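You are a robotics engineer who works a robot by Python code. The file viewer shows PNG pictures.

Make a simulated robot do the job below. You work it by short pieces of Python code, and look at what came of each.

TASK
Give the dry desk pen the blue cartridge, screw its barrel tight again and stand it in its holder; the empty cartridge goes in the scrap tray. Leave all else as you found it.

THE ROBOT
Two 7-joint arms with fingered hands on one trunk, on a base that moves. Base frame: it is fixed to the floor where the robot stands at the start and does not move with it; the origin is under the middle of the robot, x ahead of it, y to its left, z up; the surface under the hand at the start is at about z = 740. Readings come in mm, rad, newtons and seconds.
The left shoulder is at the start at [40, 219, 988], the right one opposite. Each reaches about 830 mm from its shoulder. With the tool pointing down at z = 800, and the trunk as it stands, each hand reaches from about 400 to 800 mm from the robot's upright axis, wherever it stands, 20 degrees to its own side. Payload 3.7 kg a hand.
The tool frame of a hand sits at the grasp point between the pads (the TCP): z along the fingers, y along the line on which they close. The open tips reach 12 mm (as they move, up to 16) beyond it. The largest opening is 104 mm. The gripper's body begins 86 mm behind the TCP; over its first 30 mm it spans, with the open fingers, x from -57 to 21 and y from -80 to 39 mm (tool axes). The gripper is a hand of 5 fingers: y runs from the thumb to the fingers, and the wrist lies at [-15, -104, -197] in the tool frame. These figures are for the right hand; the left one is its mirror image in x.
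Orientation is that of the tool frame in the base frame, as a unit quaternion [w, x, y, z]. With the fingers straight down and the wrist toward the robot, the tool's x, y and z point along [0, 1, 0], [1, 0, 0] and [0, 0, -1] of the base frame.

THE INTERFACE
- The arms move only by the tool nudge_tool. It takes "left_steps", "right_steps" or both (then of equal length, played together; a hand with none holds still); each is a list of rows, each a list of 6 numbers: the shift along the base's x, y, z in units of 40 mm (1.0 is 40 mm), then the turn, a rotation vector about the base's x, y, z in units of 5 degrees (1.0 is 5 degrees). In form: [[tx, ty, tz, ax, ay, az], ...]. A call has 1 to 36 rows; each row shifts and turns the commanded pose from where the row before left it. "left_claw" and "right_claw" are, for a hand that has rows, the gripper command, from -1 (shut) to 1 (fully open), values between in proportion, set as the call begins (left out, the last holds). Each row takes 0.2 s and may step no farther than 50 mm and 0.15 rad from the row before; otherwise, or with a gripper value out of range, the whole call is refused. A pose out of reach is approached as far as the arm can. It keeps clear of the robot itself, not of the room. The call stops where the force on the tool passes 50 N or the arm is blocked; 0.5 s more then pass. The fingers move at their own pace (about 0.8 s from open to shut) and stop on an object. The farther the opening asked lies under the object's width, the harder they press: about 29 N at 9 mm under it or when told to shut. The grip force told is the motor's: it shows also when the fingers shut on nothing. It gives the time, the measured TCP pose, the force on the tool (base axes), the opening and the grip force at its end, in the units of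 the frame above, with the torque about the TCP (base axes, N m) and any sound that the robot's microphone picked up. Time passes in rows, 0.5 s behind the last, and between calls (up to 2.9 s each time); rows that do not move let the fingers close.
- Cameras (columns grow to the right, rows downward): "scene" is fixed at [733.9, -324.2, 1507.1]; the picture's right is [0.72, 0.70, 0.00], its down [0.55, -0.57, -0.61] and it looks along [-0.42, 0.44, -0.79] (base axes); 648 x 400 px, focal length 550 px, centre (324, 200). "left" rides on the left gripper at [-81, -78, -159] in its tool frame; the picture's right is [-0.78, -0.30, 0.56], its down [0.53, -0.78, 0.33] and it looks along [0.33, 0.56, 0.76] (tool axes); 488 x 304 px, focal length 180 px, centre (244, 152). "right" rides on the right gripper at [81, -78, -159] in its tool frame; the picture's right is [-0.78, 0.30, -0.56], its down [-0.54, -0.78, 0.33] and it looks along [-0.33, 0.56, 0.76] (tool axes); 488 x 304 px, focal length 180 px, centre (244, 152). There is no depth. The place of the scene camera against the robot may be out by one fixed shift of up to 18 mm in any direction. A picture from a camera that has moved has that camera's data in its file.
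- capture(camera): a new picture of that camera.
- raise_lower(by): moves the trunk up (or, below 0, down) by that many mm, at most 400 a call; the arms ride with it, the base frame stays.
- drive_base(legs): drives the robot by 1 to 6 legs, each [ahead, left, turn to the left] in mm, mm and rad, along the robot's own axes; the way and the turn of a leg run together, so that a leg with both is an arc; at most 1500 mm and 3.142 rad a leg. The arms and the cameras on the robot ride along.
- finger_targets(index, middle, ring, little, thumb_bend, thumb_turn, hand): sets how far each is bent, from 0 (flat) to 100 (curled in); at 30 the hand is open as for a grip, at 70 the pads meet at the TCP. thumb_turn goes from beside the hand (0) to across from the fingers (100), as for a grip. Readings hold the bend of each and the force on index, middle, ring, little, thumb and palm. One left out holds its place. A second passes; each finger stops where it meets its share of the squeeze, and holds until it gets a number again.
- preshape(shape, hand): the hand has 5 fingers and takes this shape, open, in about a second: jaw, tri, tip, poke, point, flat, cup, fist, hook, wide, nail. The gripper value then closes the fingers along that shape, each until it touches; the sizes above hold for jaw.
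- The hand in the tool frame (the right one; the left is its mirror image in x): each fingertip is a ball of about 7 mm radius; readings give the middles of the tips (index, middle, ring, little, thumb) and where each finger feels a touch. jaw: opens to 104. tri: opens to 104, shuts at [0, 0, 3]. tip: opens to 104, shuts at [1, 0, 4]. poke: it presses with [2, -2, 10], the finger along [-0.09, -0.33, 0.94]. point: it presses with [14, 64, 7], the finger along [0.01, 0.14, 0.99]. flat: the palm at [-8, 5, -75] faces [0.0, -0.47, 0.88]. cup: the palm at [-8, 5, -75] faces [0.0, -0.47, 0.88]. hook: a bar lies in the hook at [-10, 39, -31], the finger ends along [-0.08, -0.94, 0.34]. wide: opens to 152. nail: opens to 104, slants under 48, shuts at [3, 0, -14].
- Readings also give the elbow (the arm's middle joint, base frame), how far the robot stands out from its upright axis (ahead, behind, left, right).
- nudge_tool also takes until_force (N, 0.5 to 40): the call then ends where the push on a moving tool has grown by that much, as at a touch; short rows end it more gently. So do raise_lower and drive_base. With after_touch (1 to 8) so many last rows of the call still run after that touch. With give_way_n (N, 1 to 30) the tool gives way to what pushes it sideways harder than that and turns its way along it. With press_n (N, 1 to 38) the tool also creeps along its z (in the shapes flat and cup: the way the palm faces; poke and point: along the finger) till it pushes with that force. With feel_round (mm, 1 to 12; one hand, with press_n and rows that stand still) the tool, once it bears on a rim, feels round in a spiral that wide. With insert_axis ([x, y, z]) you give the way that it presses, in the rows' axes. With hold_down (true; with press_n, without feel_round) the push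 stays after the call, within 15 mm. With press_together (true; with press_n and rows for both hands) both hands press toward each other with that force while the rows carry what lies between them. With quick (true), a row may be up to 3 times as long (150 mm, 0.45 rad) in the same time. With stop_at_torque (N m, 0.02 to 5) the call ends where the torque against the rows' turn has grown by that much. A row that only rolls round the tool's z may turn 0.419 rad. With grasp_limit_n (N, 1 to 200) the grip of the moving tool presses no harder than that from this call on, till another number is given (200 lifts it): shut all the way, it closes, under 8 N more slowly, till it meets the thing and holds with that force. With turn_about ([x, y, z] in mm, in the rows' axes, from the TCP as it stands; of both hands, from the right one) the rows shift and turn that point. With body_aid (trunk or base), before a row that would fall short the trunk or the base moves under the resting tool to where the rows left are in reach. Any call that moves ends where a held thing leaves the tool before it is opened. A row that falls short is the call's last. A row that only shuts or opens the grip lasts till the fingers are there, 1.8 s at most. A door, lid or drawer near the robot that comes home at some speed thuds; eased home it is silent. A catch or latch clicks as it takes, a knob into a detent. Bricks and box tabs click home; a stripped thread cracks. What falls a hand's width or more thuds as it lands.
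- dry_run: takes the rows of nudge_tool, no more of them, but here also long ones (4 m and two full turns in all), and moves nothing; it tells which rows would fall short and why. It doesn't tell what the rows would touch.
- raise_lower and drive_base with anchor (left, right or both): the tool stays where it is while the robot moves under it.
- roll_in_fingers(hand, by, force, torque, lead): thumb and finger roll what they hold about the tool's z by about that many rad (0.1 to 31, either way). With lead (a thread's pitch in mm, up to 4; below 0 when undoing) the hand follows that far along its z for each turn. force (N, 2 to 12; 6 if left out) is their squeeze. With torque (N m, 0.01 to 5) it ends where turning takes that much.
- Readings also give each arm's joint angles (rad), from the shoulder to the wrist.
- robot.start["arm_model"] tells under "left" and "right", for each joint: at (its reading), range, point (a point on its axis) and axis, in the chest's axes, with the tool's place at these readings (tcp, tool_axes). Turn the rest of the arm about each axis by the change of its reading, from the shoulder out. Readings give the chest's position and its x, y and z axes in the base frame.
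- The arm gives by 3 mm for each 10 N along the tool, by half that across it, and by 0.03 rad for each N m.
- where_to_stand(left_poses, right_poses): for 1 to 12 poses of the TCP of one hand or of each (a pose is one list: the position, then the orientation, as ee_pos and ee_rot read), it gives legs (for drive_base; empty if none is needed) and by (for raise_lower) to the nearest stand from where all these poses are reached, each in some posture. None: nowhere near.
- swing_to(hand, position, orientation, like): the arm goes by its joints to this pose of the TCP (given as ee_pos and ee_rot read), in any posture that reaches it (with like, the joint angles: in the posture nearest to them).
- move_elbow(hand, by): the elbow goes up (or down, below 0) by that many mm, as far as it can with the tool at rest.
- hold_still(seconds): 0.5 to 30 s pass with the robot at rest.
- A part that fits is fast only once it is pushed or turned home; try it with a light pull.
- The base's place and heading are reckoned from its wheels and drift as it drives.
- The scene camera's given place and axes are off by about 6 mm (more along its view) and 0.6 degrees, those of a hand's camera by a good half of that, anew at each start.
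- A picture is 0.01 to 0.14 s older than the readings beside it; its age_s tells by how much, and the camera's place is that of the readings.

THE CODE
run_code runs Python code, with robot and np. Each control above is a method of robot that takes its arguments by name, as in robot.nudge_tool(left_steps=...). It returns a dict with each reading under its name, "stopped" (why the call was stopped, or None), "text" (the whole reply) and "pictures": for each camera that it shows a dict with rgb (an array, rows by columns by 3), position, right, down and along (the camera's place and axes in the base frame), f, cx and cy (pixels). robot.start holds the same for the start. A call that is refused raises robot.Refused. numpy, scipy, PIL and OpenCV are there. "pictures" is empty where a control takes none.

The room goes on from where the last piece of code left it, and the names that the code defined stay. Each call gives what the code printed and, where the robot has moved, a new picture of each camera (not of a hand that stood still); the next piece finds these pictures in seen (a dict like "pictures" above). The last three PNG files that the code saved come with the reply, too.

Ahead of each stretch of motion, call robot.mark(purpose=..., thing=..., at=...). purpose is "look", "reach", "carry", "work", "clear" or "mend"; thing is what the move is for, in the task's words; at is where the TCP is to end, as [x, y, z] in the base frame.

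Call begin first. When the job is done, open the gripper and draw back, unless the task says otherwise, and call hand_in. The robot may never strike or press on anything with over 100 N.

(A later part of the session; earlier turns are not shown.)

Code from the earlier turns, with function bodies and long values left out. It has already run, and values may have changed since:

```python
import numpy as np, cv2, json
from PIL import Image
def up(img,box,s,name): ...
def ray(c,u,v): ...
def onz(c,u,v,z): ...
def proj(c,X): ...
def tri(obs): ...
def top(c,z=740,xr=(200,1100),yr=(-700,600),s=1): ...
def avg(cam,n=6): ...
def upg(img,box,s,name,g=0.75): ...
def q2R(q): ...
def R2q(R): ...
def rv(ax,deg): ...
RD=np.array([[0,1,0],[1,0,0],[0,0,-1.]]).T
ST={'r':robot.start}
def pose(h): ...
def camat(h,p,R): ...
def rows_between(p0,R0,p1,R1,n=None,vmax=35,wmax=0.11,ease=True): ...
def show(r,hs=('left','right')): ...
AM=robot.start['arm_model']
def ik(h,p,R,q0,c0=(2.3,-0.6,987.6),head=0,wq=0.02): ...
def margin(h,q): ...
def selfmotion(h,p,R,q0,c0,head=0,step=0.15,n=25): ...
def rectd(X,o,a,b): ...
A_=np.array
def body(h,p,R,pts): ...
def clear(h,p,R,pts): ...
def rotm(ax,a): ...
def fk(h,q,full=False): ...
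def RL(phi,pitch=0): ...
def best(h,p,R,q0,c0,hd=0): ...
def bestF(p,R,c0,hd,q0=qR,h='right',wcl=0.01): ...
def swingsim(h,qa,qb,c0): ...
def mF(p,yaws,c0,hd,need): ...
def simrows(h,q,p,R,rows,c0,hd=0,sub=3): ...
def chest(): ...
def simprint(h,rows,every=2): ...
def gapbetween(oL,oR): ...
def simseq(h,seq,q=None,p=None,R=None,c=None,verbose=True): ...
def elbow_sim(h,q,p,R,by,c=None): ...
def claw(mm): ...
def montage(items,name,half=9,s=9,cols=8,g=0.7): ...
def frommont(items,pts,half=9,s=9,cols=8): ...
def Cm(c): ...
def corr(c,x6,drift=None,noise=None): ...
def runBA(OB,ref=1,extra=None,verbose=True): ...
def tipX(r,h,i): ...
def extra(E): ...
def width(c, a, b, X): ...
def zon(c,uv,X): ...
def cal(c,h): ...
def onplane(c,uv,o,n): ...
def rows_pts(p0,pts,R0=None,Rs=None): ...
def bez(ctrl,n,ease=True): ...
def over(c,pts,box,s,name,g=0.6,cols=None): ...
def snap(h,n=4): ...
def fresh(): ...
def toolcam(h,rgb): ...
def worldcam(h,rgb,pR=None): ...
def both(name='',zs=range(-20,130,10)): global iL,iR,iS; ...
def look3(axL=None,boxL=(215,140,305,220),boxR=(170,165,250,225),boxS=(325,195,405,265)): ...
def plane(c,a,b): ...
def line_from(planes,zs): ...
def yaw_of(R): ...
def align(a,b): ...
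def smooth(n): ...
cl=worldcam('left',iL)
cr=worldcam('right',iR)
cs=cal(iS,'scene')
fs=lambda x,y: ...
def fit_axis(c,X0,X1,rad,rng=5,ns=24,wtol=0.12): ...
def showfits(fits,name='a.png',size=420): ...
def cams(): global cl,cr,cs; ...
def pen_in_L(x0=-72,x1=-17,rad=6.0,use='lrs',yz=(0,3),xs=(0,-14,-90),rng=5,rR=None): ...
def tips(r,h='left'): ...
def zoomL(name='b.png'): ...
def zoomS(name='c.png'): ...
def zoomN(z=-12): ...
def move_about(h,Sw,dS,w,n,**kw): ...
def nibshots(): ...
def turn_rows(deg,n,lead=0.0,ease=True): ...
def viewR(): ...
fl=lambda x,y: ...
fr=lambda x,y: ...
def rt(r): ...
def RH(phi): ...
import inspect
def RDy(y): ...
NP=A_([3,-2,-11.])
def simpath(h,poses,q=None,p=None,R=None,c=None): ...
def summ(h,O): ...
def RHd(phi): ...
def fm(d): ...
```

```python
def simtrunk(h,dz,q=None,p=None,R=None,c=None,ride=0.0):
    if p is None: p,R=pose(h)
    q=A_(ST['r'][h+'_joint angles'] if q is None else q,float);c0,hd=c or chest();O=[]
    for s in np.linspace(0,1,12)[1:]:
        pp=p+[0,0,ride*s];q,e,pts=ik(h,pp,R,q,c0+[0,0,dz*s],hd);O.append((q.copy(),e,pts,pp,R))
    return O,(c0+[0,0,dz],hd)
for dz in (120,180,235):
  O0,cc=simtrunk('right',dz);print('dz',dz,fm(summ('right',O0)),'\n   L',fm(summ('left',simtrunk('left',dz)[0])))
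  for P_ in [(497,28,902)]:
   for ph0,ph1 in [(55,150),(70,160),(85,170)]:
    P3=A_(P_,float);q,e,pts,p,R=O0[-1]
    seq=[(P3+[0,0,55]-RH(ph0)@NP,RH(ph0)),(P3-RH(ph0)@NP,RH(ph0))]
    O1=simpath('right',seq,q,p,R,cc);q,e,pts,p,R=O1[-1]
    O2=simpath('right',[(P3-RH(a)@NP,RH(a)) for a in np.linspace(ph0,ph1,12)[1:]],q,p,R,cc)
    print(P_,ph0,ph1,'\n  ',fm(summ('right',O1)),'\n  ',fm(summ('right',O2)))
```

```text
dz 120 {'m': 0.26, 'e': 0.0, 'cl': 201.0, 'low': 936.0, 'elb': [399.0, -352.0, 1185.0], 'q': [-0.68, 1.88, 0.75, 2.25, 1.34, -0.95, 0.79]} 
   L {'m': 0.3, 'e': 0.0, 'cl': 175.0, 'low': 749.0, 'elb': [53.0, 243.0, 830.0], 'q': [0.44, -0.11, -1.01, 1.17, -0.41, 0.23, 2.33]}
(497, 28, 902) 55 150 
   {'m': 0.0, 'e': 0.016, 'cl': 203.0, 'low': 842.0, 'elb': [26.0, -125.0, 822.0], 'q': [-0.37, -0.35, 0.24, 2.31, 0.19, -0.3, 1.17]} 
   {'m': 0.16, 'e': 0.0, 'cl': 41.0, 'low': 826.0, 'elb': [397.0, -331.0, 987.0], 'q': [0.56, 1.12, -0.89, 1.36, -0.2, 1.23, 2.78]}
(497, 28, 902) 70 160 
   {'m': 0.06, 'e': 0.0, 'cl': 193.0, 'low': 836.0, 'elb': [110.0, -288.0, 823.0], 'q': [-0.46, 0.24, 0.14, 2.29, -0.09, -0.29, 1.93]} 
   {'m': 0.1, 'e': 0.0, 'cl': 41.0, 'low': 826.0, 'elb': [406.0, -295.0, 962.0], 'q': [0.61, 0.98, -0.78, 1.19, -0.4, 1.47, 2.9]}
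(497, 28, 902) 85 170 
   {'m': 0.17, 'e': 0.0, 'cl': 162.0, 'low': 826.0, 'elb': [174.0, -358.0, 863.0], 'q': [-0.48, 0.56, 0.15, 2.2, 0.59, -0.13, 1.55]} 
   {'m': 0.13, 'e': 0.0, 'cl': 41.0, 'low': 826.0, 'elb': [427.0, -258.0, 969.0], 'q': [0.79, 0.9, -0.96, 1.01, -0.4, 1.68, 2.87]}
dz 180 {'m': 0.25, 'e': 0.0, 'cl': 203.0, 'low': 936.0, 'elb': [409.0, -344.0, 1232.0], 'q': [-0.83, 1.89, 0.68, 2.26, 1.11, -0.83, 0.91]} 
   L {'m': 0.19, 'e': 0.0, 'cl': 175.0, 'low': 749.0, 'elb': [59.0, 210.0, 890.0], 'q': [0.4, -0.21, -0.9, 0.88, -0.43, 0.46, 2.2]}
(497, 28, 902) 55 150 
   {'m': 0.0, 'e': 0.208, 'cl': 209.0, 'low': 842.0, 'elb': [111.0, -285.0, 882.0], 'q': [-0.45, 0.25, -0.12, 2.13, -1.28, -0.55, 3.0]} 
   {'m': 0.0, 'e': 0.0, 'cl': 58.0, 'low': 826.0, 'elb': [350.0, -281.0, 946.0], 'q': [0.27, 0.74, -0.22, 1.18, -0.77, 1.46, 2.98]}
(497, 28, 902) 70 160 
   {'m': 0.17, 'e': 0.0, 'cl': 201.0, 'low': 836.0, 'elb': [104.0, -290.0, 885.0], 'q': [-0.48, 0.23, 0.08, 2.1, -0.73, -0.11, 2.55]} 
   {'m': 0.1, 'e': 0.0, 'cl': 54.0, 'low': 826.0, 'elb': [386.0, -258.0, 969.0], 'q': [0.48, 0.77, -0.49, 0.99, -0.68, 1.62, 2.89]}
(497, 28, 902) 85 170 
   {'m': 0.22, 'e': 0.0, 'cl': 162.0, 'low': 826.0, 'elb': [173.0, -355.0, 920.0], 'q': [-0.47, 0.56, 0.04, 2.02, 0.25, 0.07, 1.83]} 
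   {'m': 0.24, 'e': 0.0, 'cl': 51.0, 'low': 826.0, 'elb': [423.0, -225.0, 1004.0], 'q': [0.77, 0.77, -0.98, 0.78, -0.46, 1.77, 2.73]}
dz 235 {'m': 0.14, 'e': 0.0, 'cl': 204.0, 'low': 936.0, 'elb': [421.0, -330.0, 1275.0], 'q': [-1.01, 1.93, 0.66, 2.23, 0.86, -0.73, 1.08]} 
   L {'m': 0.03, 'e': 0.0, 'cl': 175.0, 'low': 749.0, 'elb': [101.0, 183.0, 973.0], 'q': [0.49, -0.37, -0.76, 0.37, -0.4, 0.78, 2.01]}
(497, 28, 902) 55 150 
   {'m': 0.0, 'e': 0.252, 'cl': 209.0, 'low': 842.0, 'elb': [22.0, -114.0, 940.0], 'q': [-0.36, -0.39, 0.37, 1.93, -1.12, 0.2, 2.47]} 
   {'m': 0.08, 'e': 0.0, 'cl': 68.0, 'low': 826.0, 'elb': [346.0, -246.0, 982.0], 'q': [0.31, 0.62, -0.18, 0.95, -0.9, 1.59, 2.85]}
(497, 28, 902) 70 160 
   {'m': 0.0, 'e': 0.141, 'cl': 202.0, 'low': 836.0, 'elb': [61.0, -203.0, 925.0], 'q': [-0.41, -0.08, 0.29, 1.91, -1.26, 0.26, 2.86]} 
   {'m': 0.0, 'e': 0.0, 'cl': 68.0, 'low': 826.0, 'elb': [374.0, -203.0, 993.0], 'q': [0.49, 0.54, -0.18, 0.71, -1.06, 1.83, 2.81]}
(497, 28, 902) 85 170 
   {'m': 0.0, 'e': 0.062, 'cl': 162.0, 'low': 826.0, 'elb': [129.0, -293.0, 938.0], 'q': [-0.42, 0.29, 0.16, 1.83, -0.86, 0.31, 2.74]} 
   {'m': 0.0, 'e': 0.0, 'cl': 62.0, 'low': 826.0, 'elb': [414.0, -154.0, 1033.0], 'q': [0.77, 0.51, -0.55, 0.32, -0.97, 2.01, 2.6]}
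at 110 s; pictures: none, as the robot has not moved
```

```python
pL,RL_=pose('left');SECT=A_([-3,-2.4,-11.]);S_now=pL+RL_@SECT;print(S_now)
CTn=A_([0.6,2.6,0])
for dz in (140,):
 c0,hd=chest();cc=(c0+[0,0,dz],hd)
 for P_ in [(497,28,830),(500,80,830),(500,130,830),(530,100,830),(500,80,860)]:
  S3=A_(P_,float);P3=S3+[0,0,72]
  OL=simpath('left',[(S3-RL_@SECT,RL_)],None,pL+[0,0,dz],RL_,cc);q,e,pts,p,R=OL[-1]
  OL2=simpath('left',[(S3-rv('z',a)@RL_@SECT,rv('z',a)@RL_) for a in (-10,-20,-30,-40)],q,p,R,cc)
  print(P_,'L',fm(summ('left',OL)),'\n    L2',fm(summ('left',OL2)))
  for ph0,ph1 in [(70,160)]:
    pR,RR_=pose('right')
    seq=[(P3+[0,0,55]-RH(ph0)@NP,RH(ph0)),(P3-RH(ph0)@NP,RH(ph0))]
    O1=simpath('right',seq,None,pR+[0,0,dz],RR_,cc);q,e,pts,p,R=O1[-1]
    O2=simpath('right',[(P3-RH(a)@NP,RH(a)) for a in np.linspace(ph0,ph1,12)[1:]],q,p,R,cc);q,e,pts,p,R=O2[-1]
    O3=simpath('right',[(p+[0,0,55],R),(P3+[0,0,55],RDy(0)),(P3,RDy(-20))],q,p,R,cc);q,e,pts,p,R=O3[-1]
    O4=simpath('right',[(P3,RDy(a)) for a in list(range(-10,161,10))+list(range(150,-21,-10))],q,p,R,cc)
    print('  ',fm(summ('right',O1)),'\n  ',fm(summ('right',O2)),'\n  ',fm(summ('right',O3)),'\n  ',fm(summ('right',O4)))
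```

```text
[497.51860115  28.05155418 831.5080725 ]
(497, 28, 830) L {'m': 0.26, 'e': 0.0, 'cl': 175.0, 'low': 747.0, 'elb': [52.0, 231.0, 848.0], 'q': [0.42, -0.14, -0.97, 1.08, -0.43, 0.31, 2.29]} 
    L2 {'m': 0.03, 'e': 0.144, 'cl': 161.0, 'low': 732.0, 'elb': [175.0, 222.0, 961.0], 'q': [0.82, -0.3, -0.96, 0.33, -0.73, 1.21, 2.67]}
   {'m': 0.03, 'e': 0.0, 'cl': 202.0, 'low': 836.0, 'elb': [101.0, -281.0, 842.0], 'q': [-0.46, 0.2, 0.14, 2.23, -0.05, -0.22, 1.86]} 
   {'m': 0.15, 'e': 0.0, 'cl': 44.0, 'low': 826.0, 'elb': [406.0, -288.0, 976.0], 'q': [0.61, 0.95, -0.82, 1.13, -0.39, 1.49, 2.85]} 
   {'m': 0.0, 'e': 0.789, 'cl': 57.0, 'low': 854.0, 'elb': [452.0, -197.0, 1248.0], 'q': [2.13, 0.74, -2.36, 2.2, 1.21, -1.48, 2.39]} 
   {'m': 0.0, 'e': 0.0, 'cl': 174.0, 'low': 880.0, 'elb': [457.0, -205.0, 1230.0], 'q': [2.07, 0.78, -2.27, 2.2, 1.18, -1.54, 2.37]}
(500, 80, 830) L {'m': 0.36, 'e': 0.0, 'cl': 189.0, 'low': 747.0, 'elb': [52.0, 267.0, 854.0], 'q': [0.49, -0.04, -0.98, 1.08, -0.37, 0.36, 2.34]} 
    L2 {'m': 0.15, 'e': 0.124, 'cl': 170.0, 'low': 732.0, 'elb': [173.0, 236.0, 960.0], 'q': [0.81, -0.25, -0.88, 0.41, -0.82, 1.27, 2.74]}
   {'m': 0.0, 'e': 0.412, 'cl': 191.0, 'low': 836.0, 'elb': [236.0, -334.0, 876.0], 'q': [-0.24, 0.66, -0.36, 2.18, -0.96, -0.67, 3.0]} 
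   {'m': 0.0, 'e': 0.0, 'cl': 75.0, 'low': 826.0, 'elb': [401.0, -241.0, 939.0], 'q': [0.59, 0.75, -0.58, 1.08, -0.65, 1.5, 2.99]} 
   {'m': 0.0, 'e': 0.611, 'cl': 83.0, 'low': 854.0, 'elb': [431.0, -119.0, 1290.0], 'q': [2.21, 0.45, -2.48, 2.05, 1.38, -1.28, 2.44]} 
   {'m': 0.0, 'e': 0.0, 'cl': 185.0, 'low': 880.0, 'elb': [458.0, -149.0, 1239.0], 'q': [2.04, 0.6, -2.24, 2.05, 1.27, -1.51, 2.38]}
(500, 130, 830) L {'m': 0.44, 'e': 0.0, 'cl': 214.0, 'low': 747.0, 'elb': [51.0, 299.0, 863.0], 'q': [0.55, 0.04, -1.0, 1.06, -0.32, 0.42, 2.39]} 
    L2 {'m': 0.2, 'e': 0.152, 'cl': 192.0, 'low': 732.0, 'elb': [172.0, 257.0, 965.0], 'q': [0.87, -0.18, -0.97, 0.38, -0.69, 1.34, 2.73]}
   {'m': 0.0, 'e': 0.586, 'cl': 202.0, 'low': 836.0, 'elb': [359.0, -405.0, 1120.0], 'q': [-1.15, 1.67, 0.76, 2.51, -0.04, -0.97, 3.0]} 
   {'m': 0.0, 'e': 0.582, 'cl': 81.0, 'low': 826.0, 'elb': [465.0, -150.0, 1219.0], 'q': [-1.15, 2.57, 0.07, 1.51, 1.04, 1.36, 2.06]} 
   {'m': 0.0, 'e': 0.388, 'cl': 95.0, 'low': 854.0, 'elb': [460.0, -137.0, 1231.0], 'q': [-1.15, 2.57, 0.99, 1.97, 1.28, -1.51, 2.33]} 
   {'m': 0.0, 'e': 0.081, 'cl': 211.0, 'low': 880.0, 'elb': [460.0, -137.0, 1231.0], 'q': [-1.15, 2.57, 0.99, 1.97, 1.28, -1.51, 2.33]}
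(530, 100, 830) L {'m': 0.3, 'e': 0.0, 'cl': 175.0, 'low': 732.0, 'elb': [83.0, 266.0, 873.0], 'q': [0.59, -0.1, -0.97, 0.88, -0.34, 0.45, 2.35]} 
    L2 {'m': 0.06, 'e': 0.214, 'cl': 154.0, 'low': 732.0, 'elb': [183.0, 241.0, 978.0], 'q': [0.82, -0.34, -0.39, 0.33, -1.31, 1.37, 2.78]}
   {'m': 0.0, 'e': 0.532, 'cl': 183.0, 'low': 826.0, 'elb': [355.0, -408.0, 1118.0], 'q': [-1.15, 1.55, 0.76, 2.42, -0.1, -0.76, 3.0]} 
   {'m': 0.0, 'e': 0.675, 'cl': 55.0, 'low': 826.0, 'elb': [465.0, -152.0, 1219.0], 'q': [-1.15, 2.57, -0.02, 1.44, 1.05, 1.46, 2.08]} 
   {'m': 0.0, 'e': 0.418, 'cl': 69.0, 'low': 854.0, 'elb': [460.0, -138.0, 1232.0], 'q': [-1.14, 2.57, 0.92, 1.91, 1.27, -1.48, 2.28]} 
   {'m': 0.0, 'e': 0.698, 'cl': 195.0, 'low': 880.0, 'elb': [409.0, -194.0, 1322.0], 'q': [-0.68, 2.57, -0.17, 2.03, 2.86, 0.2, 0.52]}
(500, 80, 860) L {'m': 0.4, 'e': 0.0, 'cl': 200.0, 'low': 777.0, 'elb': [52.0, 284.0, 859.0], 'q': [0.53, 0.0, -1.03, 1.2, -0.35, 0.25, 2.4]} 
    L2 {'m': 0.05, 'e': 0.087, 'cl': 182.0, 'low': 762.0, 'elb': [157.0, 270.0, 947.0], 'q': [0.97, -0.36, -1.1, 0.12, -0.52, 1.36, 2.66]}
   {'m': 0.0, 'e': 0.408, 'cl': 190.0, 'low': 866.0, 'elb': [269.0, -344.0, 896.0], 'q': [-0.17, 0.77, -0.42, 2.26, -0.86, -0.8, 2.98]} 
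   {'m': 0.0, 'e': 0.0, 'cl': 75.0, 'low': 856.0, 'elb': [413.0, -259.0, 964.0], 'q': [0.66, 0.85, -0.71, 1.17, -0.52, 1.42, 3.0]} 
   {'m': 0.0, 'e': 0.731, 'cl': 86.0, 'low': 884.0, 'elb': [417.0, -126.0, 1313.0], 'q': [2.31, 0.44, -2.49, 2.05, 1.46, -1.27, 2.38]} 
   {'m': 0.0, 'e': 0.0, 'cl': 198.0, 'low': 910.0, 'elb': [441.0, -148.0, 1278.0], 'q': [2.19, 0.56, -2.33, 2.05, 1.38, -1.44, 2.35]}
at 110 s; pictures: none, as the robot has not moved
```

```python
def postures(h,p,R,c0,hd,seeds=None,n=60):
    lo,hi=np.array(AM[h]['range']).T;rng=np.random.default_rng(0);out=[]
    for i in range(n):
        q,e,pts=ik(h,p,R,lo+(hi-lo)*rng.random(7),c0,hd)
        if e<1e-3: out.append((q,pts))
    return out
c0,hd=chest();P3=A_([497.5,28,902.])
for dz in (140,):
  for nm,p_,R_ in [('V-20',P3,RDy(-20)),('V70',P3,RDy(70)),('V160',P3,RDy(160))]+[('H%d'%a,P3-RH(a)@NP,RH(a)) for a in (70,115,160)]:
    o=postures('right',p_,R_,c0+[0,0,dz],hd,n=150);o=[x for x in o if margin('right',x[0])>0.1 and x[0][1]<1.5 and abs(x[0][2])<1.6 and x[0][1]>0]
    o.sort(key=lambda x:(np.sign(x[0][5]),x[0][1]));print(nm)
    for x in o[::max(1,len(o)//9)]: print('   ',x[0].round(2),x[1][3].round(),round(margin('right',x[0]),2))
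```

```text
V-20
V70
    [ 0.35  0.56  0.1   2.14  0.96 -1.8  -0.17] [ 350. -232.  885.] 0.2
    [ 0.35  0.62  0.07  2.14  1.   -1.75 -0.13] [ 355. -247.  894.] 0.26
    [ 0.35  0.63  0.06  2.14  1.   -1.74 -0.13] [ 356. -249.  896.] 0.26
    [ 0.36  0.92 -0.13  2.14  1.15 -1.47  0.02] [ 377. -310.  954.] 0.37
    [ 0.44  1.1  -0.32  2.14  1.23 -1.29  0.09] [ 389. -338. 1002.] 0.37
    [ 0.5   1.17 -0.43  2.14  1.26 -1.21  0.12] [ 393. -346. 1024.] 0.37
    [ 0.58  1.23 -0.53  2.14  1.28 -1.15  0.14] [ 396. -351. 1041.] 0.37
    [ 0.6   1.24 -0.56  2.14  1.28 -1.13  0.15] [ 396. -352. 1045.] 0.37
    [ 0.61  1.24 -0.57  2.14  1.29 -1.13  0.15] [ 396. -353. 1046.] 0.37
    [ 0.77  1.3  -0.77  2.14  1.31 -1.05  0.17] [ 400. -357. 1068.] 0.37
    [ 0.91  1.33 -0.94  2.14  1.33 -1.    0.19] [ 401. -359. 1083.] 0.37
    [ 1.04  1.35 -1.09  2.14  1.34 -0.96  0.2 ] [ 402. -359. 1093.] 0.37
    [ 1.43  1.37 -1.53  2.14  1.37 -0.88  0.22] [ 405. -359. 1119.] 0.37
    [ 1.45  1.37 -1.55  2.14  1.37 -0.87  0.23] [ 405. -359. 1120.] 0.37
V160
    [ 1.03  0.88 -0.85  1.52  1.88 -1.86 -1.52] [ 452. -237. 1031.] 0.15
    [ 1.06  0.89 -0.89  1.52  1.9  -1.84 -1.52] [ 453. -239. 1036.] 0.17
    [ 1.2   0.95 -1.11  1.52  2.   -1.74 -1.57] [ 458. -247. 1064.] 0.27
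    [ 1.2   0.95 -1.11  1.52  2.   -1.74 -1.57] [ 458. -248. 1064.] 0.27
    [ 1.33  0.97 -1.31  1.52  2.08 -1.66 -1.61] [ 461. -251. 1087.] 0.35
    [ 1.05  0.89 -0.88  1.52 -1.24  1.84  1.62] [ 453. -239. 1036.] 0.17
    [ 1.22  0.95 -1.14  1.52 -1.13  1.72  1.57] [ 458. -248. 1068.] 0.28
    [ 1.3   0.97 -1.26  1.52 -1.08  1.68  1.55] [ 460. -251. 1082.] 0.33
    [ 1.41  0.98 -1.43  1.52 -1.02  1.62  1.51] [ 462. -252. 1100.] 0.39
    [ 1.46  0.99 -1.51  1.52 -0.98  1.59  1.49] [ 463. -252. 1109.] 0.42
    [ 1.51  0.99 -1.58  1.52 -0.96  1.57  1.48] [ 463. -252. 1117.] 0.44
H70
    [-0.46  0.18  0.15  2.23  0.05 -0.22  1.75] [  98. -276.  840.] 0.28
    [-0.48  0.39  0.03  2.23 -0.69 -0.3   2.61] [ 136. -324.  859.] 0.28
    [-0.29  1.02 -0.48  2.23 -1.09 -0.88 -2.89] [ 287. -392.  957.] 0.12
    [ 0.11  1.21 -1.    2.23 -1.07 -1.12 -2.73] [ 350. -379. 1004.] 0.27
    [ 0.3   1.25 -1.22  2.23 -1.05 -1.19 -2.69] [ 366. -372. 1017.] 0.28
    [-0.43  0.05  0.23  2.23 -2.57  0.27 -1.99] [  78. -239.  833.] 0.28
    [-0.44  0.07  0.21  2.23 -2.65  0.25 -1.9 ] [  81. -246.  834.] 0.22
    [-0.44  0.09  0.2   2.23 -2.71  0.24 -1.82] [  84. -252.  835.] 0.15
    [-0.48  0.33  0.07  2.23  2.6   0.26 -0.71] [ 125. -312.  853.] 0.26
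    [-0.34  0.97 -0.42  2.23  2.05  0.83  0.22] [ 274. -392.  947.] 0.28
    [ 0.01  1.19 -0.89  2.23  2.07  1.08  0.39] [ 340. -383.  996.] 0.28
    [ 0.19  1.23 -1.09  2.23  2.08  1.15  0.43] [ 357. -377. 1010.] 0.28
    [ 0.42  1.26 -1.36  2.23  2.1   1.23  0.48] [ 374. -367. 1024.] 0.28
H115
    [ 0.06  0.02  0.73  1.82  1.51 -1.48  0.31] [ 200. -152.  813.] 0.42
    [-0.14  0.33  0.44  1.82  1.81 -1.08  0.28] [ 205. -261.  832.] 0.69
    [-0.25  0.61  0.23  1.82  2.13 -0.79  0.12] [ 232. -335.  875.] 0.69
    [-0.3   0.85  0.06  1.82  2.52 -0.6  -0.15] [ 264. -375.  923.] 0.34
    [ 0.58  1.4  -1.34  1.82 -2.29 -0.69 -1.32] [ 376. -383. 1071.] 0.57
    [-0.07  0.2   0.55  1.82 -1.46  1.24 -2.84] [ 199. -219.  819.] 0.17
    [-0.18  0.4   0.39  1.82 -1.26  1.01 -2.89] [ 210. -281.  840.] 0.11
    [-0.15  1.25 -0.44  1.82  0.41  0.55  2.16] [ 336. -398. 1020.] 0.69
    [ 0.04  1.33 -0.69  1.82  0.62  0.6   1.99] [ 353. -394. 1042.] 0.69
H160
    [ 0.41  0.48  0.18  1.13  1.95 -1.88  0.08] [ 353. -203.  880.] 0.13
    [ 0.4   0.63 -0.06  1.13  2.17 -1.73  0.  ] [ 365. -239.  900.] 0.27
    [ 0.4   0.65 -0.1   1.13  2.21 -1.71 -0.01] [ 367. -244.  903.] 0.29
    [ 0.42  0.74 -0.26  1.13  2.34 -1.64 -0.07] [ 376. -261.  920.] 0.37
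    [ 0.44  0.77 -0.33  1.13  2.4  -1.62 -0.1 ] [ 380. -266.  927.] 0.39
    [ 0.47  0.83 -0.46  1.13  2.5  -1.57 -0.15] [ 388. -275.  941.] 0.36
    [ 0.53  0.9  -0.64  1.13  2.63 -1.53 -0.22] [ 397. -283.  959.] 0.24
    [ 0.72  0.99 -1.03  1.13 -0.27  1.47  2.77] [ 416. -290.  995.] 0.23
    [ 0.89  1.03 -1.34  1.13 -0.1   1.45  2.67] [ 428. -287. 1019.] 0.33
at 110 s; pictures: none, as the robot has not moved
```

```python
c0,hd=chest();P3=A_([497.5,28,902.]);pR,RR_=pose('right')
for dz in (130,):
  cc=(c0+[0,0,dz],hd)
  for ph0 in (80,90):
   for via in (None,110,135):
    seq=([(P3+[0,0,80]-RH(via)@NP,RH(via))] if via else [])+[(P3+[0,0,55]-RH(ph0)@NP,RH(ph0)),(P3-RH(ph0)@NP,RH(ph0))]
    O1=simpath('right',seq,None,pR+[0,0,dz],RR_,cc);q,e,pts,p,R=O1[-1]
    print(ph0,via,fm(summ('right',O1)))
   sm=selfmotion('right',p,R,q,cc[0],hd,step=0.3,n=12)
   for q_,pts_ in sm:
    if margin('right',q_)<0.05: continue
    O2=simpath('right',[(P3-RH(a)@NP,RH(a)) for a in np.linspace(ph0,165,12)[1:]],q_,p,R,cc)
    print('    ',q_.round(2),pts_[3].round(),fm(summ('right',O2)))
```

```text
80 None {'m': 0.1, 'e': 0.0, 'cl': 178.0, 'low': 826.0, 'elb': [147.0, -332.0, 854.0], 'q': [-0.47, 0.43, 0.15, 2.21, 0.4, -0.16, 1.63]}
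80 110 {'m': 0.16, 'e': 0.0, 'cl': 114.0, 'low': 826.0, 'elb': [232.0, -397.0, 923.0], 'q': [-0.49, 0.85, -0.1, 2.21, 2.05, 0.4, 0.21]}
80 135 {'m': 0.0, 'e': 0.21, 'cl': 66.0, 'low': 826.0, 'elb': [178.0, -365.0, 879.0], 'q': [-0.49, 0.6, 0.06, 2.21, 2.54, 0.19, -0.42]}
     [ 0.92  1.36 -1.87  2.21  2.01  1.1   0.69] [ 390. -369. 1063.] {'m': 0.34, 'e': 0.0, 'cl': 49.0, 'low': 826.0, 'elb': [457.0, -254.0, 1058.0], 'q': [1.29, 0.97, -2.0, 1.07, 0.21, 1.55, 2.49]}
     [ 0.72  1.37 -1.65  2.21  2.    1.06  0.67] [ 382. -375. 1055.] {'m': 0.33, 'e': 0.0, 'cl': 47.0, 'low': 826.0, 'elb': [450.0, -263.0, 1042.0], 'q': [1.18, 0.99, -1.78, 1.07, 0.09, 1.54, 2.56]}
     [ 0.52  1.37 -1.43  2.21  1.99  1.03  0.65] [ 374. -381. 1048.] {'m': 0.33, 'e': 0.0, 'cl': 45.0, 'low': 826.0, 'elb': [443.0, -269.0, 1028.0], 'q': [1.07, 1.0, -1.59, 1.07, -0.01, 1.54, 2.63]}
     [ 0.32  1.36 -1.21  2.21  1.98  0.98  0.63] [ 365. -386. 1040.] {'m': 0.32, 'e': 0.0, 'cl': 44.0, 'low': 826.0, 'elb': [438.0, -272.0, 1015.0], 'q': [0.97, 0.99, -1.41, 1.07, -0.1, 1.54, 2.69]}
     [ 0.12  1.34 -0.99  2.21  1.97  0.94  0.61] [ 355. -392. 1031.] {'m': 0.27, 'e': 0.0, 'cl': 43.0, 'low': 826.0, 'elb': [432.0, -274.0, 1004.0], 'q': [0.9, 0.98, -1.27, 1.07, -0.18, 1.55, 2.73]}
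     [-0.06  1.3  -0.77  2.21  1.97  0.88  0.57] [ 342. -397. 1019.] {'m': 0.23, 'e': 0.0, 'cl': 43.0, 'low': 826.0, 'elb': [428.0, -275.0, 996.0], 'q': [0.84, 0.97, -1.17, 1.07, -0.24, 1.55, 2.77]}
     [-0.23  1.23 -0.56  2.21  1.96  0.79  0.53] [ 324. -403. 1002.] {'m': 0.21, 'e': 0.0, 'cl': 42.0, 'low': 826.0, 'elb': [426.0, -275.0, 990.0], 'q': [0.8, 0.96, -1.1, 1.07, -0.28, 1.56, 2.79]}
     [-0.37  1.13 -0.37  2.21  1.96  0.68  0.46] [ 298. -407.  979.] {'m': 0.2, 'e': 0.0, 'cl': 42.0, 'low': 826.0, 'elb': [424.0, -275.0, 987.0], 'q': [0.79, 0.96, -1.06, 1.07, -0.3, 1.56, 2.8]}
     [-0.45  0.99 -0.21  2.21  1.98  0.54  0.35] [ 265. -406.  951.] {'m': 0.19, 'e': 0.0, 'cl': 42.0, 'low': 826.0, 'elb': [423.0, -275.0, 985.0], 'q': [0.77, 0.95, -1.04, 1.07, -0.31, 1.57, 2.81]}
     [-0.49  0.85 -0.09  2.21  2.05  0.4   0.2 ] [ 232. -397.  923.] {'m': 0.23, 'e': 0.0, 'cl': 55.0, 'low': 823.0, 'elb': [383.0, -237.0, 907.0], 'q': [0.49, 0.67, -0.2, 1.07, 2.26, -1.77, -0.03]}
     [-0.5   0.73 -0.02  2.21  2.18  0.29  0.01] [ 206. -384.  901.] {'m': 0.28, 'e': 0.0, 'cl': 51.0, 'low': 826.0, 'elb': [389.0, -247.0, 917.0], 'q': [0.51, 0.73, -0.31, 1.07, 2.34, -1.73, -0.07]}
     [-0.5   0.65  0.03  2.21  2.35  0.22 -0.2 ] [ 189. -373.  888.] {'m': 0.31, 'e': 0.0, 'cl': 47.0, 'low': 826.0, 'elb': [394.0, -255.0, 927.0], 'q': [0.53, 0.77, -0.42, 1.07, 2.42, -1.69, -0.1]}
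     [-0.49  0.6   0.06  2.21  2.54  0.19 -0.42] [ 178. -365.  879.] {'m': 0.17, 'e': 0.0, 'cl': 45.0, 'low': 826.0, 'elb': [400.0, -261.0, 937.0], 'q': [0.56, 0.81, -0.52, 1.07, 2.5, -1.66, -0.14]}
     [-0.49  0.56  0.08  2.21  2.73  0.16 -0.64] [ 170. -358.  873.] {'m': 0.0, 'e': 0.0, 'cl': 44.0, 'low': 826.0, 'elb': [404.0, -265.0, 946.0], 'q': [0.59, 0.84, -0.61, 1.07, 2.56, -1.64, -0.18]}
90 None {'m': 0.19, 'e': 0.0, 'cl': 145.0, 'low': 826.0, 'elb': [209.0, -385.0, 903.0], 'q': [-0.49, 0.74, 0.08, 2.13, 0.87, 0.01, 1.39]}
90 110 {'m': 0.25, 'e': 0.0, 'cl': 114.0, 'low': 826.0, 'elb': [206.0, -382.0, 899.0], 'q': [-0.49, 0.72, 0.09, 2.13, 2.06, -0.02, 0.18]}
90 135 {'m': 0.0, 'e': 0.21, 'cl': 66.0, 'low': 826.0, 'elb': [207.0, -383.0, 901.0], 'q': [-0.49, 0.72, 0.09, 2.13, 2.65, -0.01, -0.41]}
     [-0.49  0.72  0.09  2.13  2.65 -0.01 -0.41] [ 207. -383.  901.] {'m': 0.12, 'e': 0.0, 'cl': 44.0, 'low': 826.0, 'elb': [401.0, -262.0, 940.0], 'q': [0.57, 0.82, -0.54, 1.07, 2.51, -1.66, -0.15]}
     [-0.49  0.72  0.09  2.13  2.44 -0.01 -0.2 ] [ 207. -383.  900.] {'m': 0.3, 'e': 0.0, 'cl': 47.0, 'low': 826.0, 'elb': [396.0, -256.0, 930.0], 'q': [0.54, 0.78, -0.44, 1.07, 2.44, -1.69, -0.11]}
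     [-0.49  0.72  0.09  2.13  2.23 -0.01  0.02] [ 206. -382.  900.] {'m': 0.29, 'e': 0.0, 'cl': 50.0, 'low': 826.0, 'elb': [391.0, -250.0, 920.0], 'q': [0.51, 0.74, -0.34, 1.07, 2.37, -1.72, -0.08]}
     [-0.49  0.71  0.1   2.13  2.01 -0.02  0.23] [ 205. -382.  899.] {'m': 0.26, 'e': 0.0, 'cl': 53.0, 'low': 826.0, 'elb': [386.0, -242.0, 912.0], 'q': [0.5, 0.7, -0.26, 1.07, 2.3, -1.75, -0.05]}
     [-0.49  0.7   0.1   2.13  1.8  -0.03  0.43] [ 203. -380.  896.] {'m': 0.23, 'e': 0.0, 'cl': 56.0, 'low': 822.0, 'elb': [383.0, -236.0, 906.0], 'q': [0.49, 0.67, -0.2, 1.07, 2.25, -1.78, -0.02]}
     [-0.48  0.65  0.13  2.13  1.64 -0.08  0.57] [ 194. -372.  887.] {'m': 0.22, 'e': 0.0, 'cl': 57.0, 'low': 820.0, 'elb': [382.0, -235.0, 905.0], 'q': [0.48, 0.66, -0.18, 1.07, 2.23, -1.79, -0.02]}
     [-0.46  0.55  0.19  2.13  1.56 -0.19  0.6 ] [ 176. -353.  869.] {'m': 0.22, 'e': 0.0, 'cl': 57.0, 'low': 819.0, 'elb': [381.0, -234.0, 904.0], 'q': [0.48, 0.66, -0.17, 1.07, 2.23, -1.79, -0.01]}
     [-0.41  0.37  0.28  2.13  1.5  -0.39  0.57] [ 149. -312.  842.] {'m': 0.19, 'e': 0.0, 'cl': 60.0, 'low': 813.0, 'elb': [378.0, -227.0, 898.0], 'q': [0.48, 0.62, -0.11, 1.07, 2.18, -1.82, 0.01]}
     [-0.35  0.19  0.39  2.13  1.44 -0.59  0.52] [ 129. -264.  821.] {'m': 0.14, 'e': 0.0, 'cl': 65.0, 'low': 804.0, 'elb': [374.0, -216.0, 891.0], 'q': [0.47, 0.58, -0.02, 1.07, 2.1, -1.86, 0.04]}
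     [-0.27  0.03  0.5   2.13  1.38 -0.79  0.47] [ 116. -211.  808.] {'m': 0.08, 'e': 0.0, 'cl': 68.0, 'low': 798.0, 'elb': [369.0, -201.0, 883.0], 'q': [0.48, 0.51, 0.09, 1.07, 2.0, -1.92, 0.07]}
     [-0.17 -0.13  0.62  2.13  1.33 -0.97  0.42] [ 113. -156.  804.] {'m': 0.01, 'e': 0.0, 'cl': 68.0, 'low': 791.0, 'elb': [364.0, -182.0, 876.0], 'q': [0.49, 0.44, 0.22, 1.07, 1.89, -2.0, 0.1]}
     [-0.06 -0.26  0.75  2.13  1.26 -1.16  0.36] [ 117. -103.  808.] {'m': 0.0, 'e': 0.0, 'cl': 68.0, 'low': 788.0, 'elb': [364.0, -180.0, 876.0], 'q': [0.49, 0.43, 0.23, 1.07, 1.87, -2.01, 0.1]}
at 110 s; pictures: none, as the robot has not moved
```

```python
P3=A_([497.5,28,902.])
robot.mark(purpose="reach",thing="barrel of the desk pen",at=[float(v) for v in (P3-RH(85)@NP).round()])
r=robot.raise_lower(by=130,anchor="left");show(r);tips(r)
r=robot.preshape(shape="nail",hand="right");show(r,('right',));print(r['right_fingertips'],r['chest position'],r['left_joint angles'],r['right_joint angles'])
```

```text
t 113.0 stopped None
left pos [504.8, 18.8, 828.9] rot [0.632, 0.374, 0.558, -0.387] F [0.4, 0.5, -0.1] T [0.01, 0.05, -0.01] gap 2.3 gf 25.0 ff [24.0, 0.0, 0.1, 0.1, 25.2, 0.0]
right pos [497.8, 26.1, 1085.8] rot [0.001, 0.342, 0.94, -0.001] F [-0.9, -0.6, 0.2] T [0.02, -0.01, 0.03] gap 44.6 gf 0.1 ff [0.0, 0.0, 0.0, 0.0, 0.1, 0.1]
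   left_touch [[-1.8, 3.6, -9.6], None, None, None, [-3.3, -7.0, -10.1]]
left tips [[-3.8, 6.9, -12.9], [8.2, -2.4, -58.0], [-3.8, -11.3, -14.7]] touch [[-1.8, 3.6, -9.6], None, None, None, [-3.3, -7.0, -10.1]] ff [24.0, 0.0, 0.1, 0.1, 25.2, 0.0] gap 2.3
t 113.9 stopped None
right pos [498.1, 26.1, 1087.1] rot [0.001, 0.342, 0.94, -0.001] F [0.0, -1.0, 0.5] T [0.01, 0.0, 0.03] gap 98.9 gf 0.1 ff [0.1, 0.0, 0.0, 0.0, 0.0, 0.0]
   left_touch [[-1.7, 2.4, -10.2], None, None, None, [-2.9, -7.0, -9.7]]
[[0.1, 57.8, 3.5], [-8.9, -4.6, -44.8], [-25.2, -7.2, -54.5], [-36.1, -8.4, -62.4], [0.6, -58.8, 1.7]] [2.8, -1.6, 1114.9] [0.428, -0.117, -0.991, 1.148, -0.433, 0.251, 2.33] [-0.473, 1.97, 0.916, 2.096, 1.719, -1.185, 0.621]
at 114 s; pictures: scene, right
```

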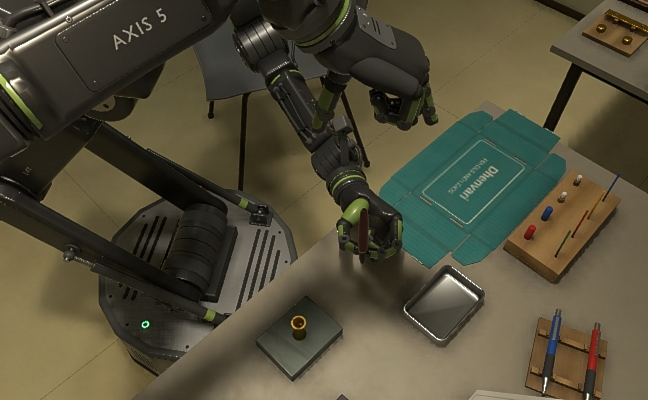

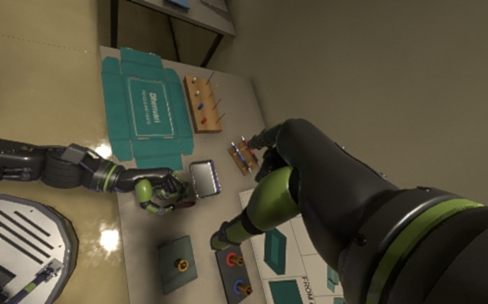

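```python
def RT(yaw,th): return RDy(yaw)@rv('y',th)
print(np.abs(RT(-5,90)-RH(85)).max(),np.abs(RT(-5,-90)-RH(85)).max())
SG=90 if np.abs(RT(-5,90)-RH(85)).max()<1e-6 else -90
pR,RR_=pose('right');pL,RL_=pose('left');S_now=pL+RL_@SECT;print(S_now)
P3=A_([S_now[0],S_now[1],902.])
pre=P3-RH(85)@(NP+[0,0,38])
def sst(x): x=np.clip(x,0,1);return 3*x**2-2*x**3
n=24;ss=smooth(n)
pts=bez([pR,A_([500,-10,1040.]),pre+[5,-10,70],pre],n)
Rs=[RT(50-55*(0.35*s+0.65*s**2.2),SG*(1-(1-min(s/0.8,1))**1.3)) for s in ss]
rowsR=rows_pts(pR,pts,RR_,Rs)
print(np.abs(A_(rowsR)[:,:3]).max(),np.linalg.norm(A_(rowsR)[:,3:],axis=1).max())
oR=simprint('right',rowsR,3)
rowsL=move_about('left',S_now,[0,0,0],[0,0,np.radians(40)],n)
oL=simprint('left',rowsL,6)
d=robot.dry_run(left_steps=rowsL,right_steps=rowsR);print(d['text'])
```

```text
2.2204460492503136e-16 2.0
[497.71860115  27.95155418 830.9080725 ]
0.25292449526551763 1.3057120421559225
0 [ 498.   23. 1083.] [-0.49  1.93  0.91  2.08  1.74 -1.16  0.6 ] m 0.43 e 0.0 elb [ 387. -354. 1221.] wr [ 451.  -73. 1279.] cl 265 low 1061
3 [ 499.   14. 1067.] [-0.52  1.77  0.89  2.05  1.85 -1.1   0.56] m 0.46 e 0.0 elb [ 381. -378. 1178.] wr [ 482. -112. 1251.] cl 239 low 1045
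6 [ 500.    4. 1044.] [-0.58  1.59  0.86  2.02  1.98 -1.    0.5 ] m 0.49 e 0.0 elb [ 363. -402. 1126.] wr [ 509. -158. 1198.] cl 195 low 1021
9 [ 500.   -2. 1016.] [-0.64  1.4   0.77  2.01  2.13 -0.84  0.42] m 0.5 e 0.0 elb [ 334. -420. 1075.] wr [ 519. -198. 1123.] cl 137 low 984
12 [500.  -5. 986.] [-0.63  1.2   0.6   2.02  2.28 -0.66  0.3 ] m 0.49 e 0.0 elb [ 296. -428. 1021.] wr [ 504. -222. 1038.] cl 91 low 945
15 [500.  -5. 956.] [-0.58  0.94  0.45  2.05  2.33 -0.52  0.19] m 0.46 e 0.0 elb [ 247. -418.  956.] wr [ 469. -226.  961.] cl 82 low 903
18 [499.  -3. 930.] [-0.58  0.75  0.37  2.1   2.28 -0.36  0.12] m 0.42 e 0.0 elb [ 202. -401.  917.] wr [ 429. -215.  915.] cl 98 low 857
21 [498.  -0. 909.] [-0.62  0.67  0.29  2.16  2.2  -0.14  0.08] m 0.35 e 0.0 elb [ 176. -395.  906.] wr [ 393. -198.  894.] cl 124 low 836
23 [497.   1. 899.] [-0.63  0.63  0.24  2.18  2.17 -0.03  0.05] m 0.33 e 0.0 elb [ 165. -389.  899.] wr [ 376. -187.  884.] cl 138 low 826
0 [505.  19. 829.] [ 0.41 -0.12 -0.98  1.15 -0.44  0.24  2.31] m 0.28 e 0.0 elb [ 50. 234. 834.] wr [327. 149. 791.] cl 175 low 748
6 [506.  20. 829.] [ 0.25 -0.21 -0.83  1.21 -0.51  0.16  2.16] m 0.19 e 0.0 elb [ 26. 187. 821.] wr [310. 121. 791.] cl 180 low 748
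12 [508.  22. 829.] [ 0.03 -0.4  -0.62  1.24 -0.54  0.17  1.83] m 0.0 e 0.0 elb [  5. 105. 829.] wr [295.  80. 791.] cl 188 low 748
18 [509.  24. 829.] [ 0.03 -0.4  -0.76  1.19  0.79  0.34  0.54] m 0.0 e 0.0 elb [  5. 102. 829.] wr [289.  38. 791.] cl 195 low 748
23 [509.  25. 829.] [ 0.07 -0.4  -0.86  1.14  1.04  0.54  0.34] m 0.0 e 0.0 elb [ 13. 106. 831.] wr [289.  15. 791.] cl 199 low 748
every row is in reach
left fingertips at the last pose, as now bent (base frame): [[500.0, 38.0, 833.0], [457.0, 49.0, 816.0], [451.0, 49.0, 798.0], [448.0, 52.0, 786.0], [491.0, 23.0, 831.0]]
right fingertips at the last pose, as now bent (base frame): [[554.0, -2.0, 900.0], [488.0, -44.0, 891.0], [484.0, -53.0, 875.0], [483.0, -60.0, 864.0], [437.0, 8.0, 900.0]]
at 114 s; pictures: scene
```

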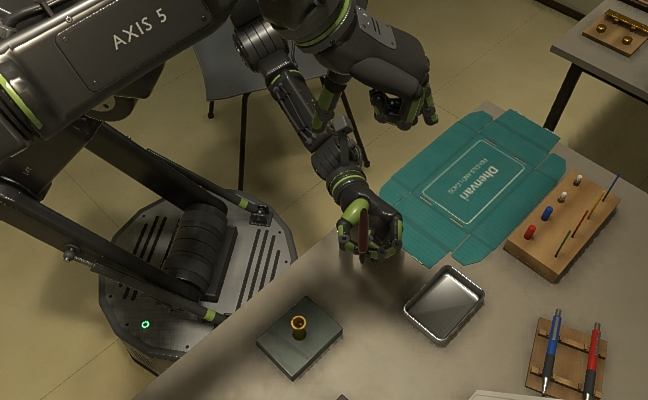

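```python
P3=A_([S_now[0],S_now[1],942.]);S3=A_([S_now[0],S_now[1],870.])
pre=P3-RH(85)@(NP+[0,0,40])
n=20;ss=smooth(n)
pts=bez([pR,A_([500,-15,1060.]),pre+[5,-12,60],pre],n)
Rs=[RT(50-55*(0.35*s+0.65*s**2.2),SG*(1-(1-min(s/0.8,1))**1.3)) for s in ss]
rowsR=rows_pts(pR,pts,RR_,Rs)
print(np.abs(A_(rowsR)[:,:3]).max(),np.linalg.norm(A_(rowsR)[:,3:],axis=1).max())
oR=simprint('right',rowsR,3)
rowsL=move_about('left',S_now,S3-S_now,[0,0,np.radians(22)],n)
oL=simprint('left',rowsL,6);print(gapbetween(oL,oR))
q,e,pts_,p,R=oR[-1];O2=simpath('right',[(P3-RH(a)@NP,RH(a)) for a in np.linspace(85,165,12)],q,p,R);print(fm(summ('right',O2)))
q,e,pts_,p,R=oL[-1];O3=simpath('left',[(S3-rv('z',a)@R@SECT,rv('z',a)@R) for a in np.linspace(0,-50,12)],q,p,R);print(fm(summ('left',O3)))
d=robot.dry_run(left_steps=rowsL,right_steps=rowsR);print(d['text'])
```

```text
0.24872374238914574 1.5642722138990293
0 [ 498.   22. 1084.] [-0.49  1.92  0.91  2.08  1.75 -1.16  0.6 ] m 0.43 e 0.0 elb [ 387. -355. 1219.] wr [ 453.  -76. 1280.] cl 264 low 1062
3 [ 499.    9. 1070.] [-0.52  1.73  0.9   2.03  1.9  -1.1   0.54] m 0.48 e 0.0 elb [ 377. -385. 1166.] wr [ 490. -127. 1248.] cl 232 low 1048
6 [ 500.   -3. 1047.] [-0.58  1.5   0.85  2.    2.06 -0.98  0.48] m 0.51 e 0.0 elb [ 351. -411. 1103.] wr [ 517. -181. 1181.] cl 177 low 1020
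9 [ 500.   -8. 1018.] [-0.62  1.26  0.73  2.03  2.21 -0.78  0.42] m 0.49 e 0.0 elb [ 310. -427. 1039.] wr [ 512. -220. 1088.] cl 109 low 980
12 [500.  -8. 989.] [-0.6   0.99  0.56  2.09  2.27 -0.56  0.34] m 0.43 e 0.0 elb [ 255. -423.  971.] wr [ 474. -230.  999.] cl 92 low 928
15 [499.  -5. 963.] [-0.63  0.81  0.45  2.18  2.2  -0.3   0.3 ] m 0.34 e 0.0 elb [ 209. -414.  935.] wr [ 426. -216.  948.] cl 113 low 890
18 [498.  -2. 943.] [-0.72  0.84  0.32  2.27  2.11  0.06  0.29] m 0.24 e 0.0 elb [ 201. -423.  947.] wr [ 386. -195.  928.] cl 145 low 870
19 [497.  -1. 939.] [-0.73  0.85  0.28  2.29  2.11  0.16  0.27] m 0.23 e 0.0 elb [ 203. -424.  950.] wr [ 376. -189.  924.] cl 154 low 866
0 [505.  19. 830.] [ 0.42 -0.12 -0.99  1.15 -0.44  0.24  2.32] m 0.28 e 0.0 elb [ 50. 236. 834.] wr [328. 150. 792.] cl 175 low 749
6 [506.  20. 841.] [ 0.32 -0.16 -0.91  1.24 -0.48  0.14  2.24] m 0.25 e 0.0 elb [ 34. 211. 824.] wr [315. 131. 803.] cl 183 low 761
12 [507.  21. 856.] [ 0.18 -0.25 -0.8   1.33 -0.56  0.05  2.12] m 0.15 e 0.0 elb [ 16. 165. 819.] wr [303. 104. 817.] cl 193 low 775
18 [508.  22. 867.] [ 0.06 -0.36 -0.7   1.37 -0.65  0.02  2.02] m 0.04 e 0.0 elb [  4. 118. 824.] wr [296.  82. 829.] cl 202 low 786
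19 [508.  22. 868.] [ 0.04 -0.37 -0.69  1.38 -0.66  0.02  2.01] m 0.03 e 0.0 elb [  4. 113. 825.] wr [295.  80. 830.] cl 203 low 787
[210, 205, 199, 192, 183, 173, 161, 147, 132, 117, 103, 89, 76, 64, 53, 45, 37, 31, 26, 22]
{'m': 0.22, 'e': 0.0, 'cl': 55.0, 'low': 855.0, 'elb': [393.0, -258.0, 923.0], 'q': [0.51, 0.77, -0.27, 1.19, 2.38, -1.69, 0.05]}
{'m': 0.03, 'e': 0.0, 'cl': 180.0, 'low': 772.0, 'elb': [138.0, 292.0, 918.0], 'q': [0.87, -0.13, -1.34, 0.81, -0.25, 0.74, 2.65]}
every row is in reach
left fingertips at the last pose, as now bent (base frame): [[503.0, 37.0, 872.0], [465.0, 61.0, 855.0], [460.0, 63.0, 837.0], [458.0, 66.0, 825.0], [489.0, 25.0, 870.0]]
right fingertips at the last pose, as now bent (base frame): [[554.0, -4.0, 939.0], [488.0, -46.0, 931.0], [484.0, -56.0, 915.0], [483.0, -62.0, 904.0], [437.0, 6.0, 939.0]]
at 114 s; pictures: scene
```

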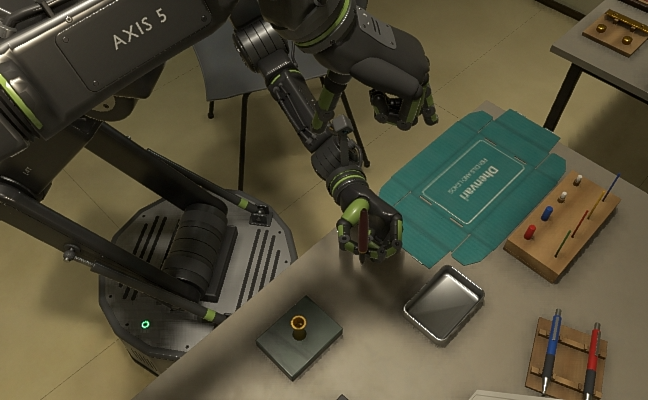

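```python
rowsL=move_about('left',S_now,S3-S_now,[0,0,np.radians(18)],n)
robot.mark(purpose="reach",thing="barrel of the desk pen",at=[float(v) for v in (P3-RH(85)@NP).round()])
r=robot.nudge_tool(left_steps=rowsL,right_steps=rowsR,right_claw=claw(40));show(r);tips(r);tips(r,'right')
print(r['left_joint angles'],r['left_elbow'],r['right_joint angles'],r['right_elbow'],r['chest position'])
out=pen_in_L(x0=-95,x1=-25,yz=(-2.4,-11),xs=(0,-14,-72,-110),rad=[5.6,6.1,6.15,6.15],rng=6)
pL,RL_=pose('left');pR,RR_=pose('right')
for o in out: print((pL+RL_@o).round(1),(RR_.T@(pL+RL_@o-pR)).round(1))
```

```text
t 120.7 stopped None
left pos [507.7, 22.7, 867.2] rot [0.684, 0.283, 0.608, -0.286] F [0.5, 0.1, -0.4] T [0.0, -0.02, -0.02] gap 2.3 gf 24.2 ff [24.2, 0.0, 0.0, 0.1, 25.6, 0.0]
right pos [496.0, 0.5, 938.0] rot [-0.478, 0.52, 0.479, 0.521] F [1.5, 0.0, -0.6] T [-0.01, 0.01, 0.01] gap 40.4 gf 0.2 ff [0.0, 0.0, 0.0, 0.0, 0.0, 0.1]
   left_touch [[-1.8, 2.9, -9.9], None, None, None, [-2.7, -6.4, -9.0]]
   left joints allow a turn about the tool's z of [1.222, -0.524]
   right joints allow a turn about the tool's z of [0.524, -3.665]
left tips [[-3.8, 6.9, -12.9], [8.2, -2.4, -58.0], [-3.8, -11.3, -14.7]] touch [[-1.8, 2.9, -9.9], None, None, None, [-2.7, -6.4, -9.0]] ff [24.2, 0.0, 0.0, 0.1, 25.6, 0.0] gap 2.3
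right tips [[1.1, 27.3, -13.4], [1.0, -28.0, -14.4]] touch None ff [0.0, 0.0, 0.0, 0.0, 0.0, 0.1] gap 40.4
[0.674, -0.028, -1.492, 1.375, 1.95, 0.632, 0.314] [84.3, 292.9, 868.3] [-0.737, 0.876, 0.272, 2.293, 2.068, 0.178, 0.323] [206.5, -428.7, 954.6] [1.5, -1.4, 1114.4]
[((-5.3, -1.8), 0.94), ((-1.1, 6.0), 1.12), ((-5.1, -1.4), 1.06)]
x 0 yz [ -4.62 -20.52] res [ 2.93 -1.9   3.34]
x -14 yz [ -3.94 -18.21] res [ 3.03 -1.97  3.47]
x -72 yz [-1.12 -8.65] res [ 3.47 -2.26  3.97]
x -110 yz [ 0.72 -2.39] res [ 3.76 -2.44  4.3 ]
[490.5  34.7 865. ] [-73.   -8.4  33.6]
[491.2  34.1 879.1] [-58.8  -7.7  33.1]
[494.1  31.7 937.9] [-0.1 -4.5 30.9]
[496.   30.1 976.4] [38.4 -2.4 29.5]
at 121 s; pictures: scene, right, left, a.png
```

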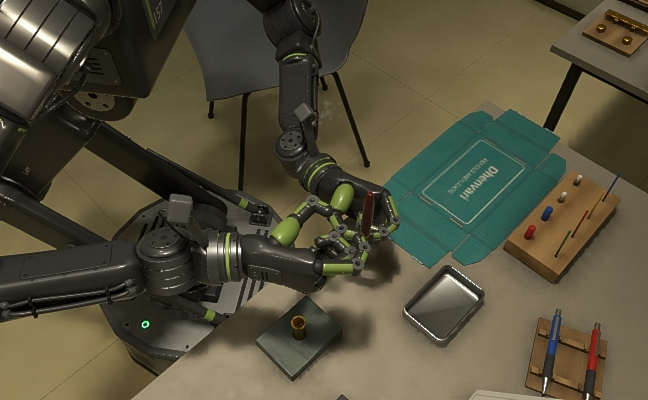

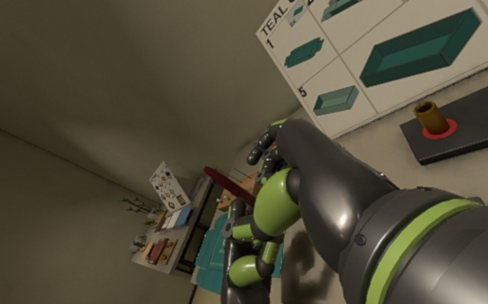

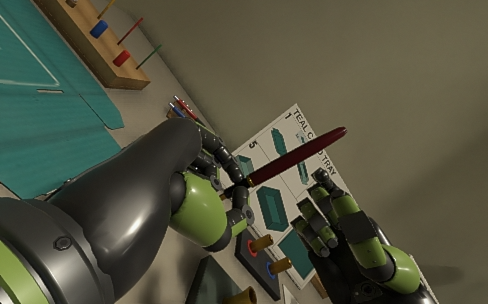

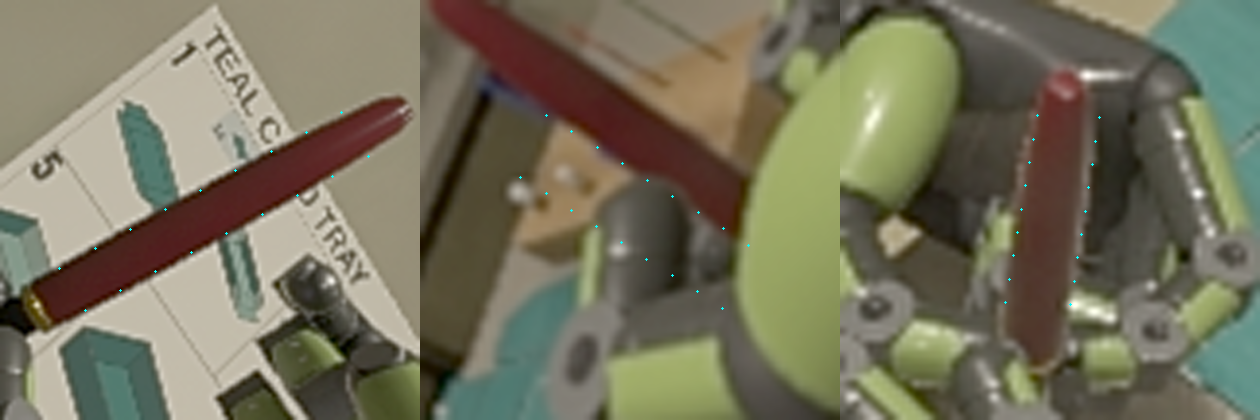

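```python
def pen_world(A,B,use='lrs',rad=6.1,rng=5,zs=None,spans=None,fresh=True,name='a.png'):
    if fresh: cams()
    A=A_(A,float);B=A_(B,float);F=[];spans=spans or {}
    for k_,c in (('l',cl),('r',cr),('s',cs)):
        if k_ in use:
            s0,s1=spans.get(k_,(0,1));F.append(fit_axis(c,A+(B-A)*s0,A+(B-A)*s1,rad,rng))
    showfits(F,name);print([(tuple(float(v) for v in f_['off']),f_['k']) for f_ in F]);out=[]
    for z in (zs or (A[2],B[2])):
        M=A_([f_['plane'][1][:2] for f_ in F]);b_=A_([f_['plane'][1]@f_['plane'][0]-f_['plane'][1][2]*z for f_ in F]);xy=np.linalg.lstsq(M,b_,rcond=None)[0]
        print('z',z,xy.round(1),'res',(M@xy-b_).round(1));out.append(np.r_[xy,z])
    return out
S=pL+RL_@SECT;print(S)
out=pen_world([S[0],S[1],952],[S[0],S[1],890],spans={'r':(-0.1,0.55)},zs=(870,900,940,975),fresh=False)
for o in out: print((RL_.T@(o-pL)).round(1),(RR_.T@(o-pR)).round(1))
```

```text
[498.27148463  29.30788769 868.98855199]
[((-3.6, -1.6), 1), ((-5.0, -4.2), 1), ((-1.1, -0.5), 1.12)]
z 870 [501.4  26.5] res [-0.5  0.3 -0.5]
z 900 [501.8  25.9] res [-0.2  0.1 -0.2]
z 940 [502.4  25.1] res [ 0.3 -0.2  0.3]
z 975 [502.8  24.3] res [ 0.7 -0.4  0.7]
[-3.6 -1.9 -6.7] [-68.    3.1  26.3]
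[-33.3  -0.9  -3. ] [-38.    3.6  25.8]
[-73.    0.5   2. ] [ 2.   4.3 25. ]
[-107.7    1.8    6.3] [37.   4.9 24.3]
at 121 s; pictures: a.png
```

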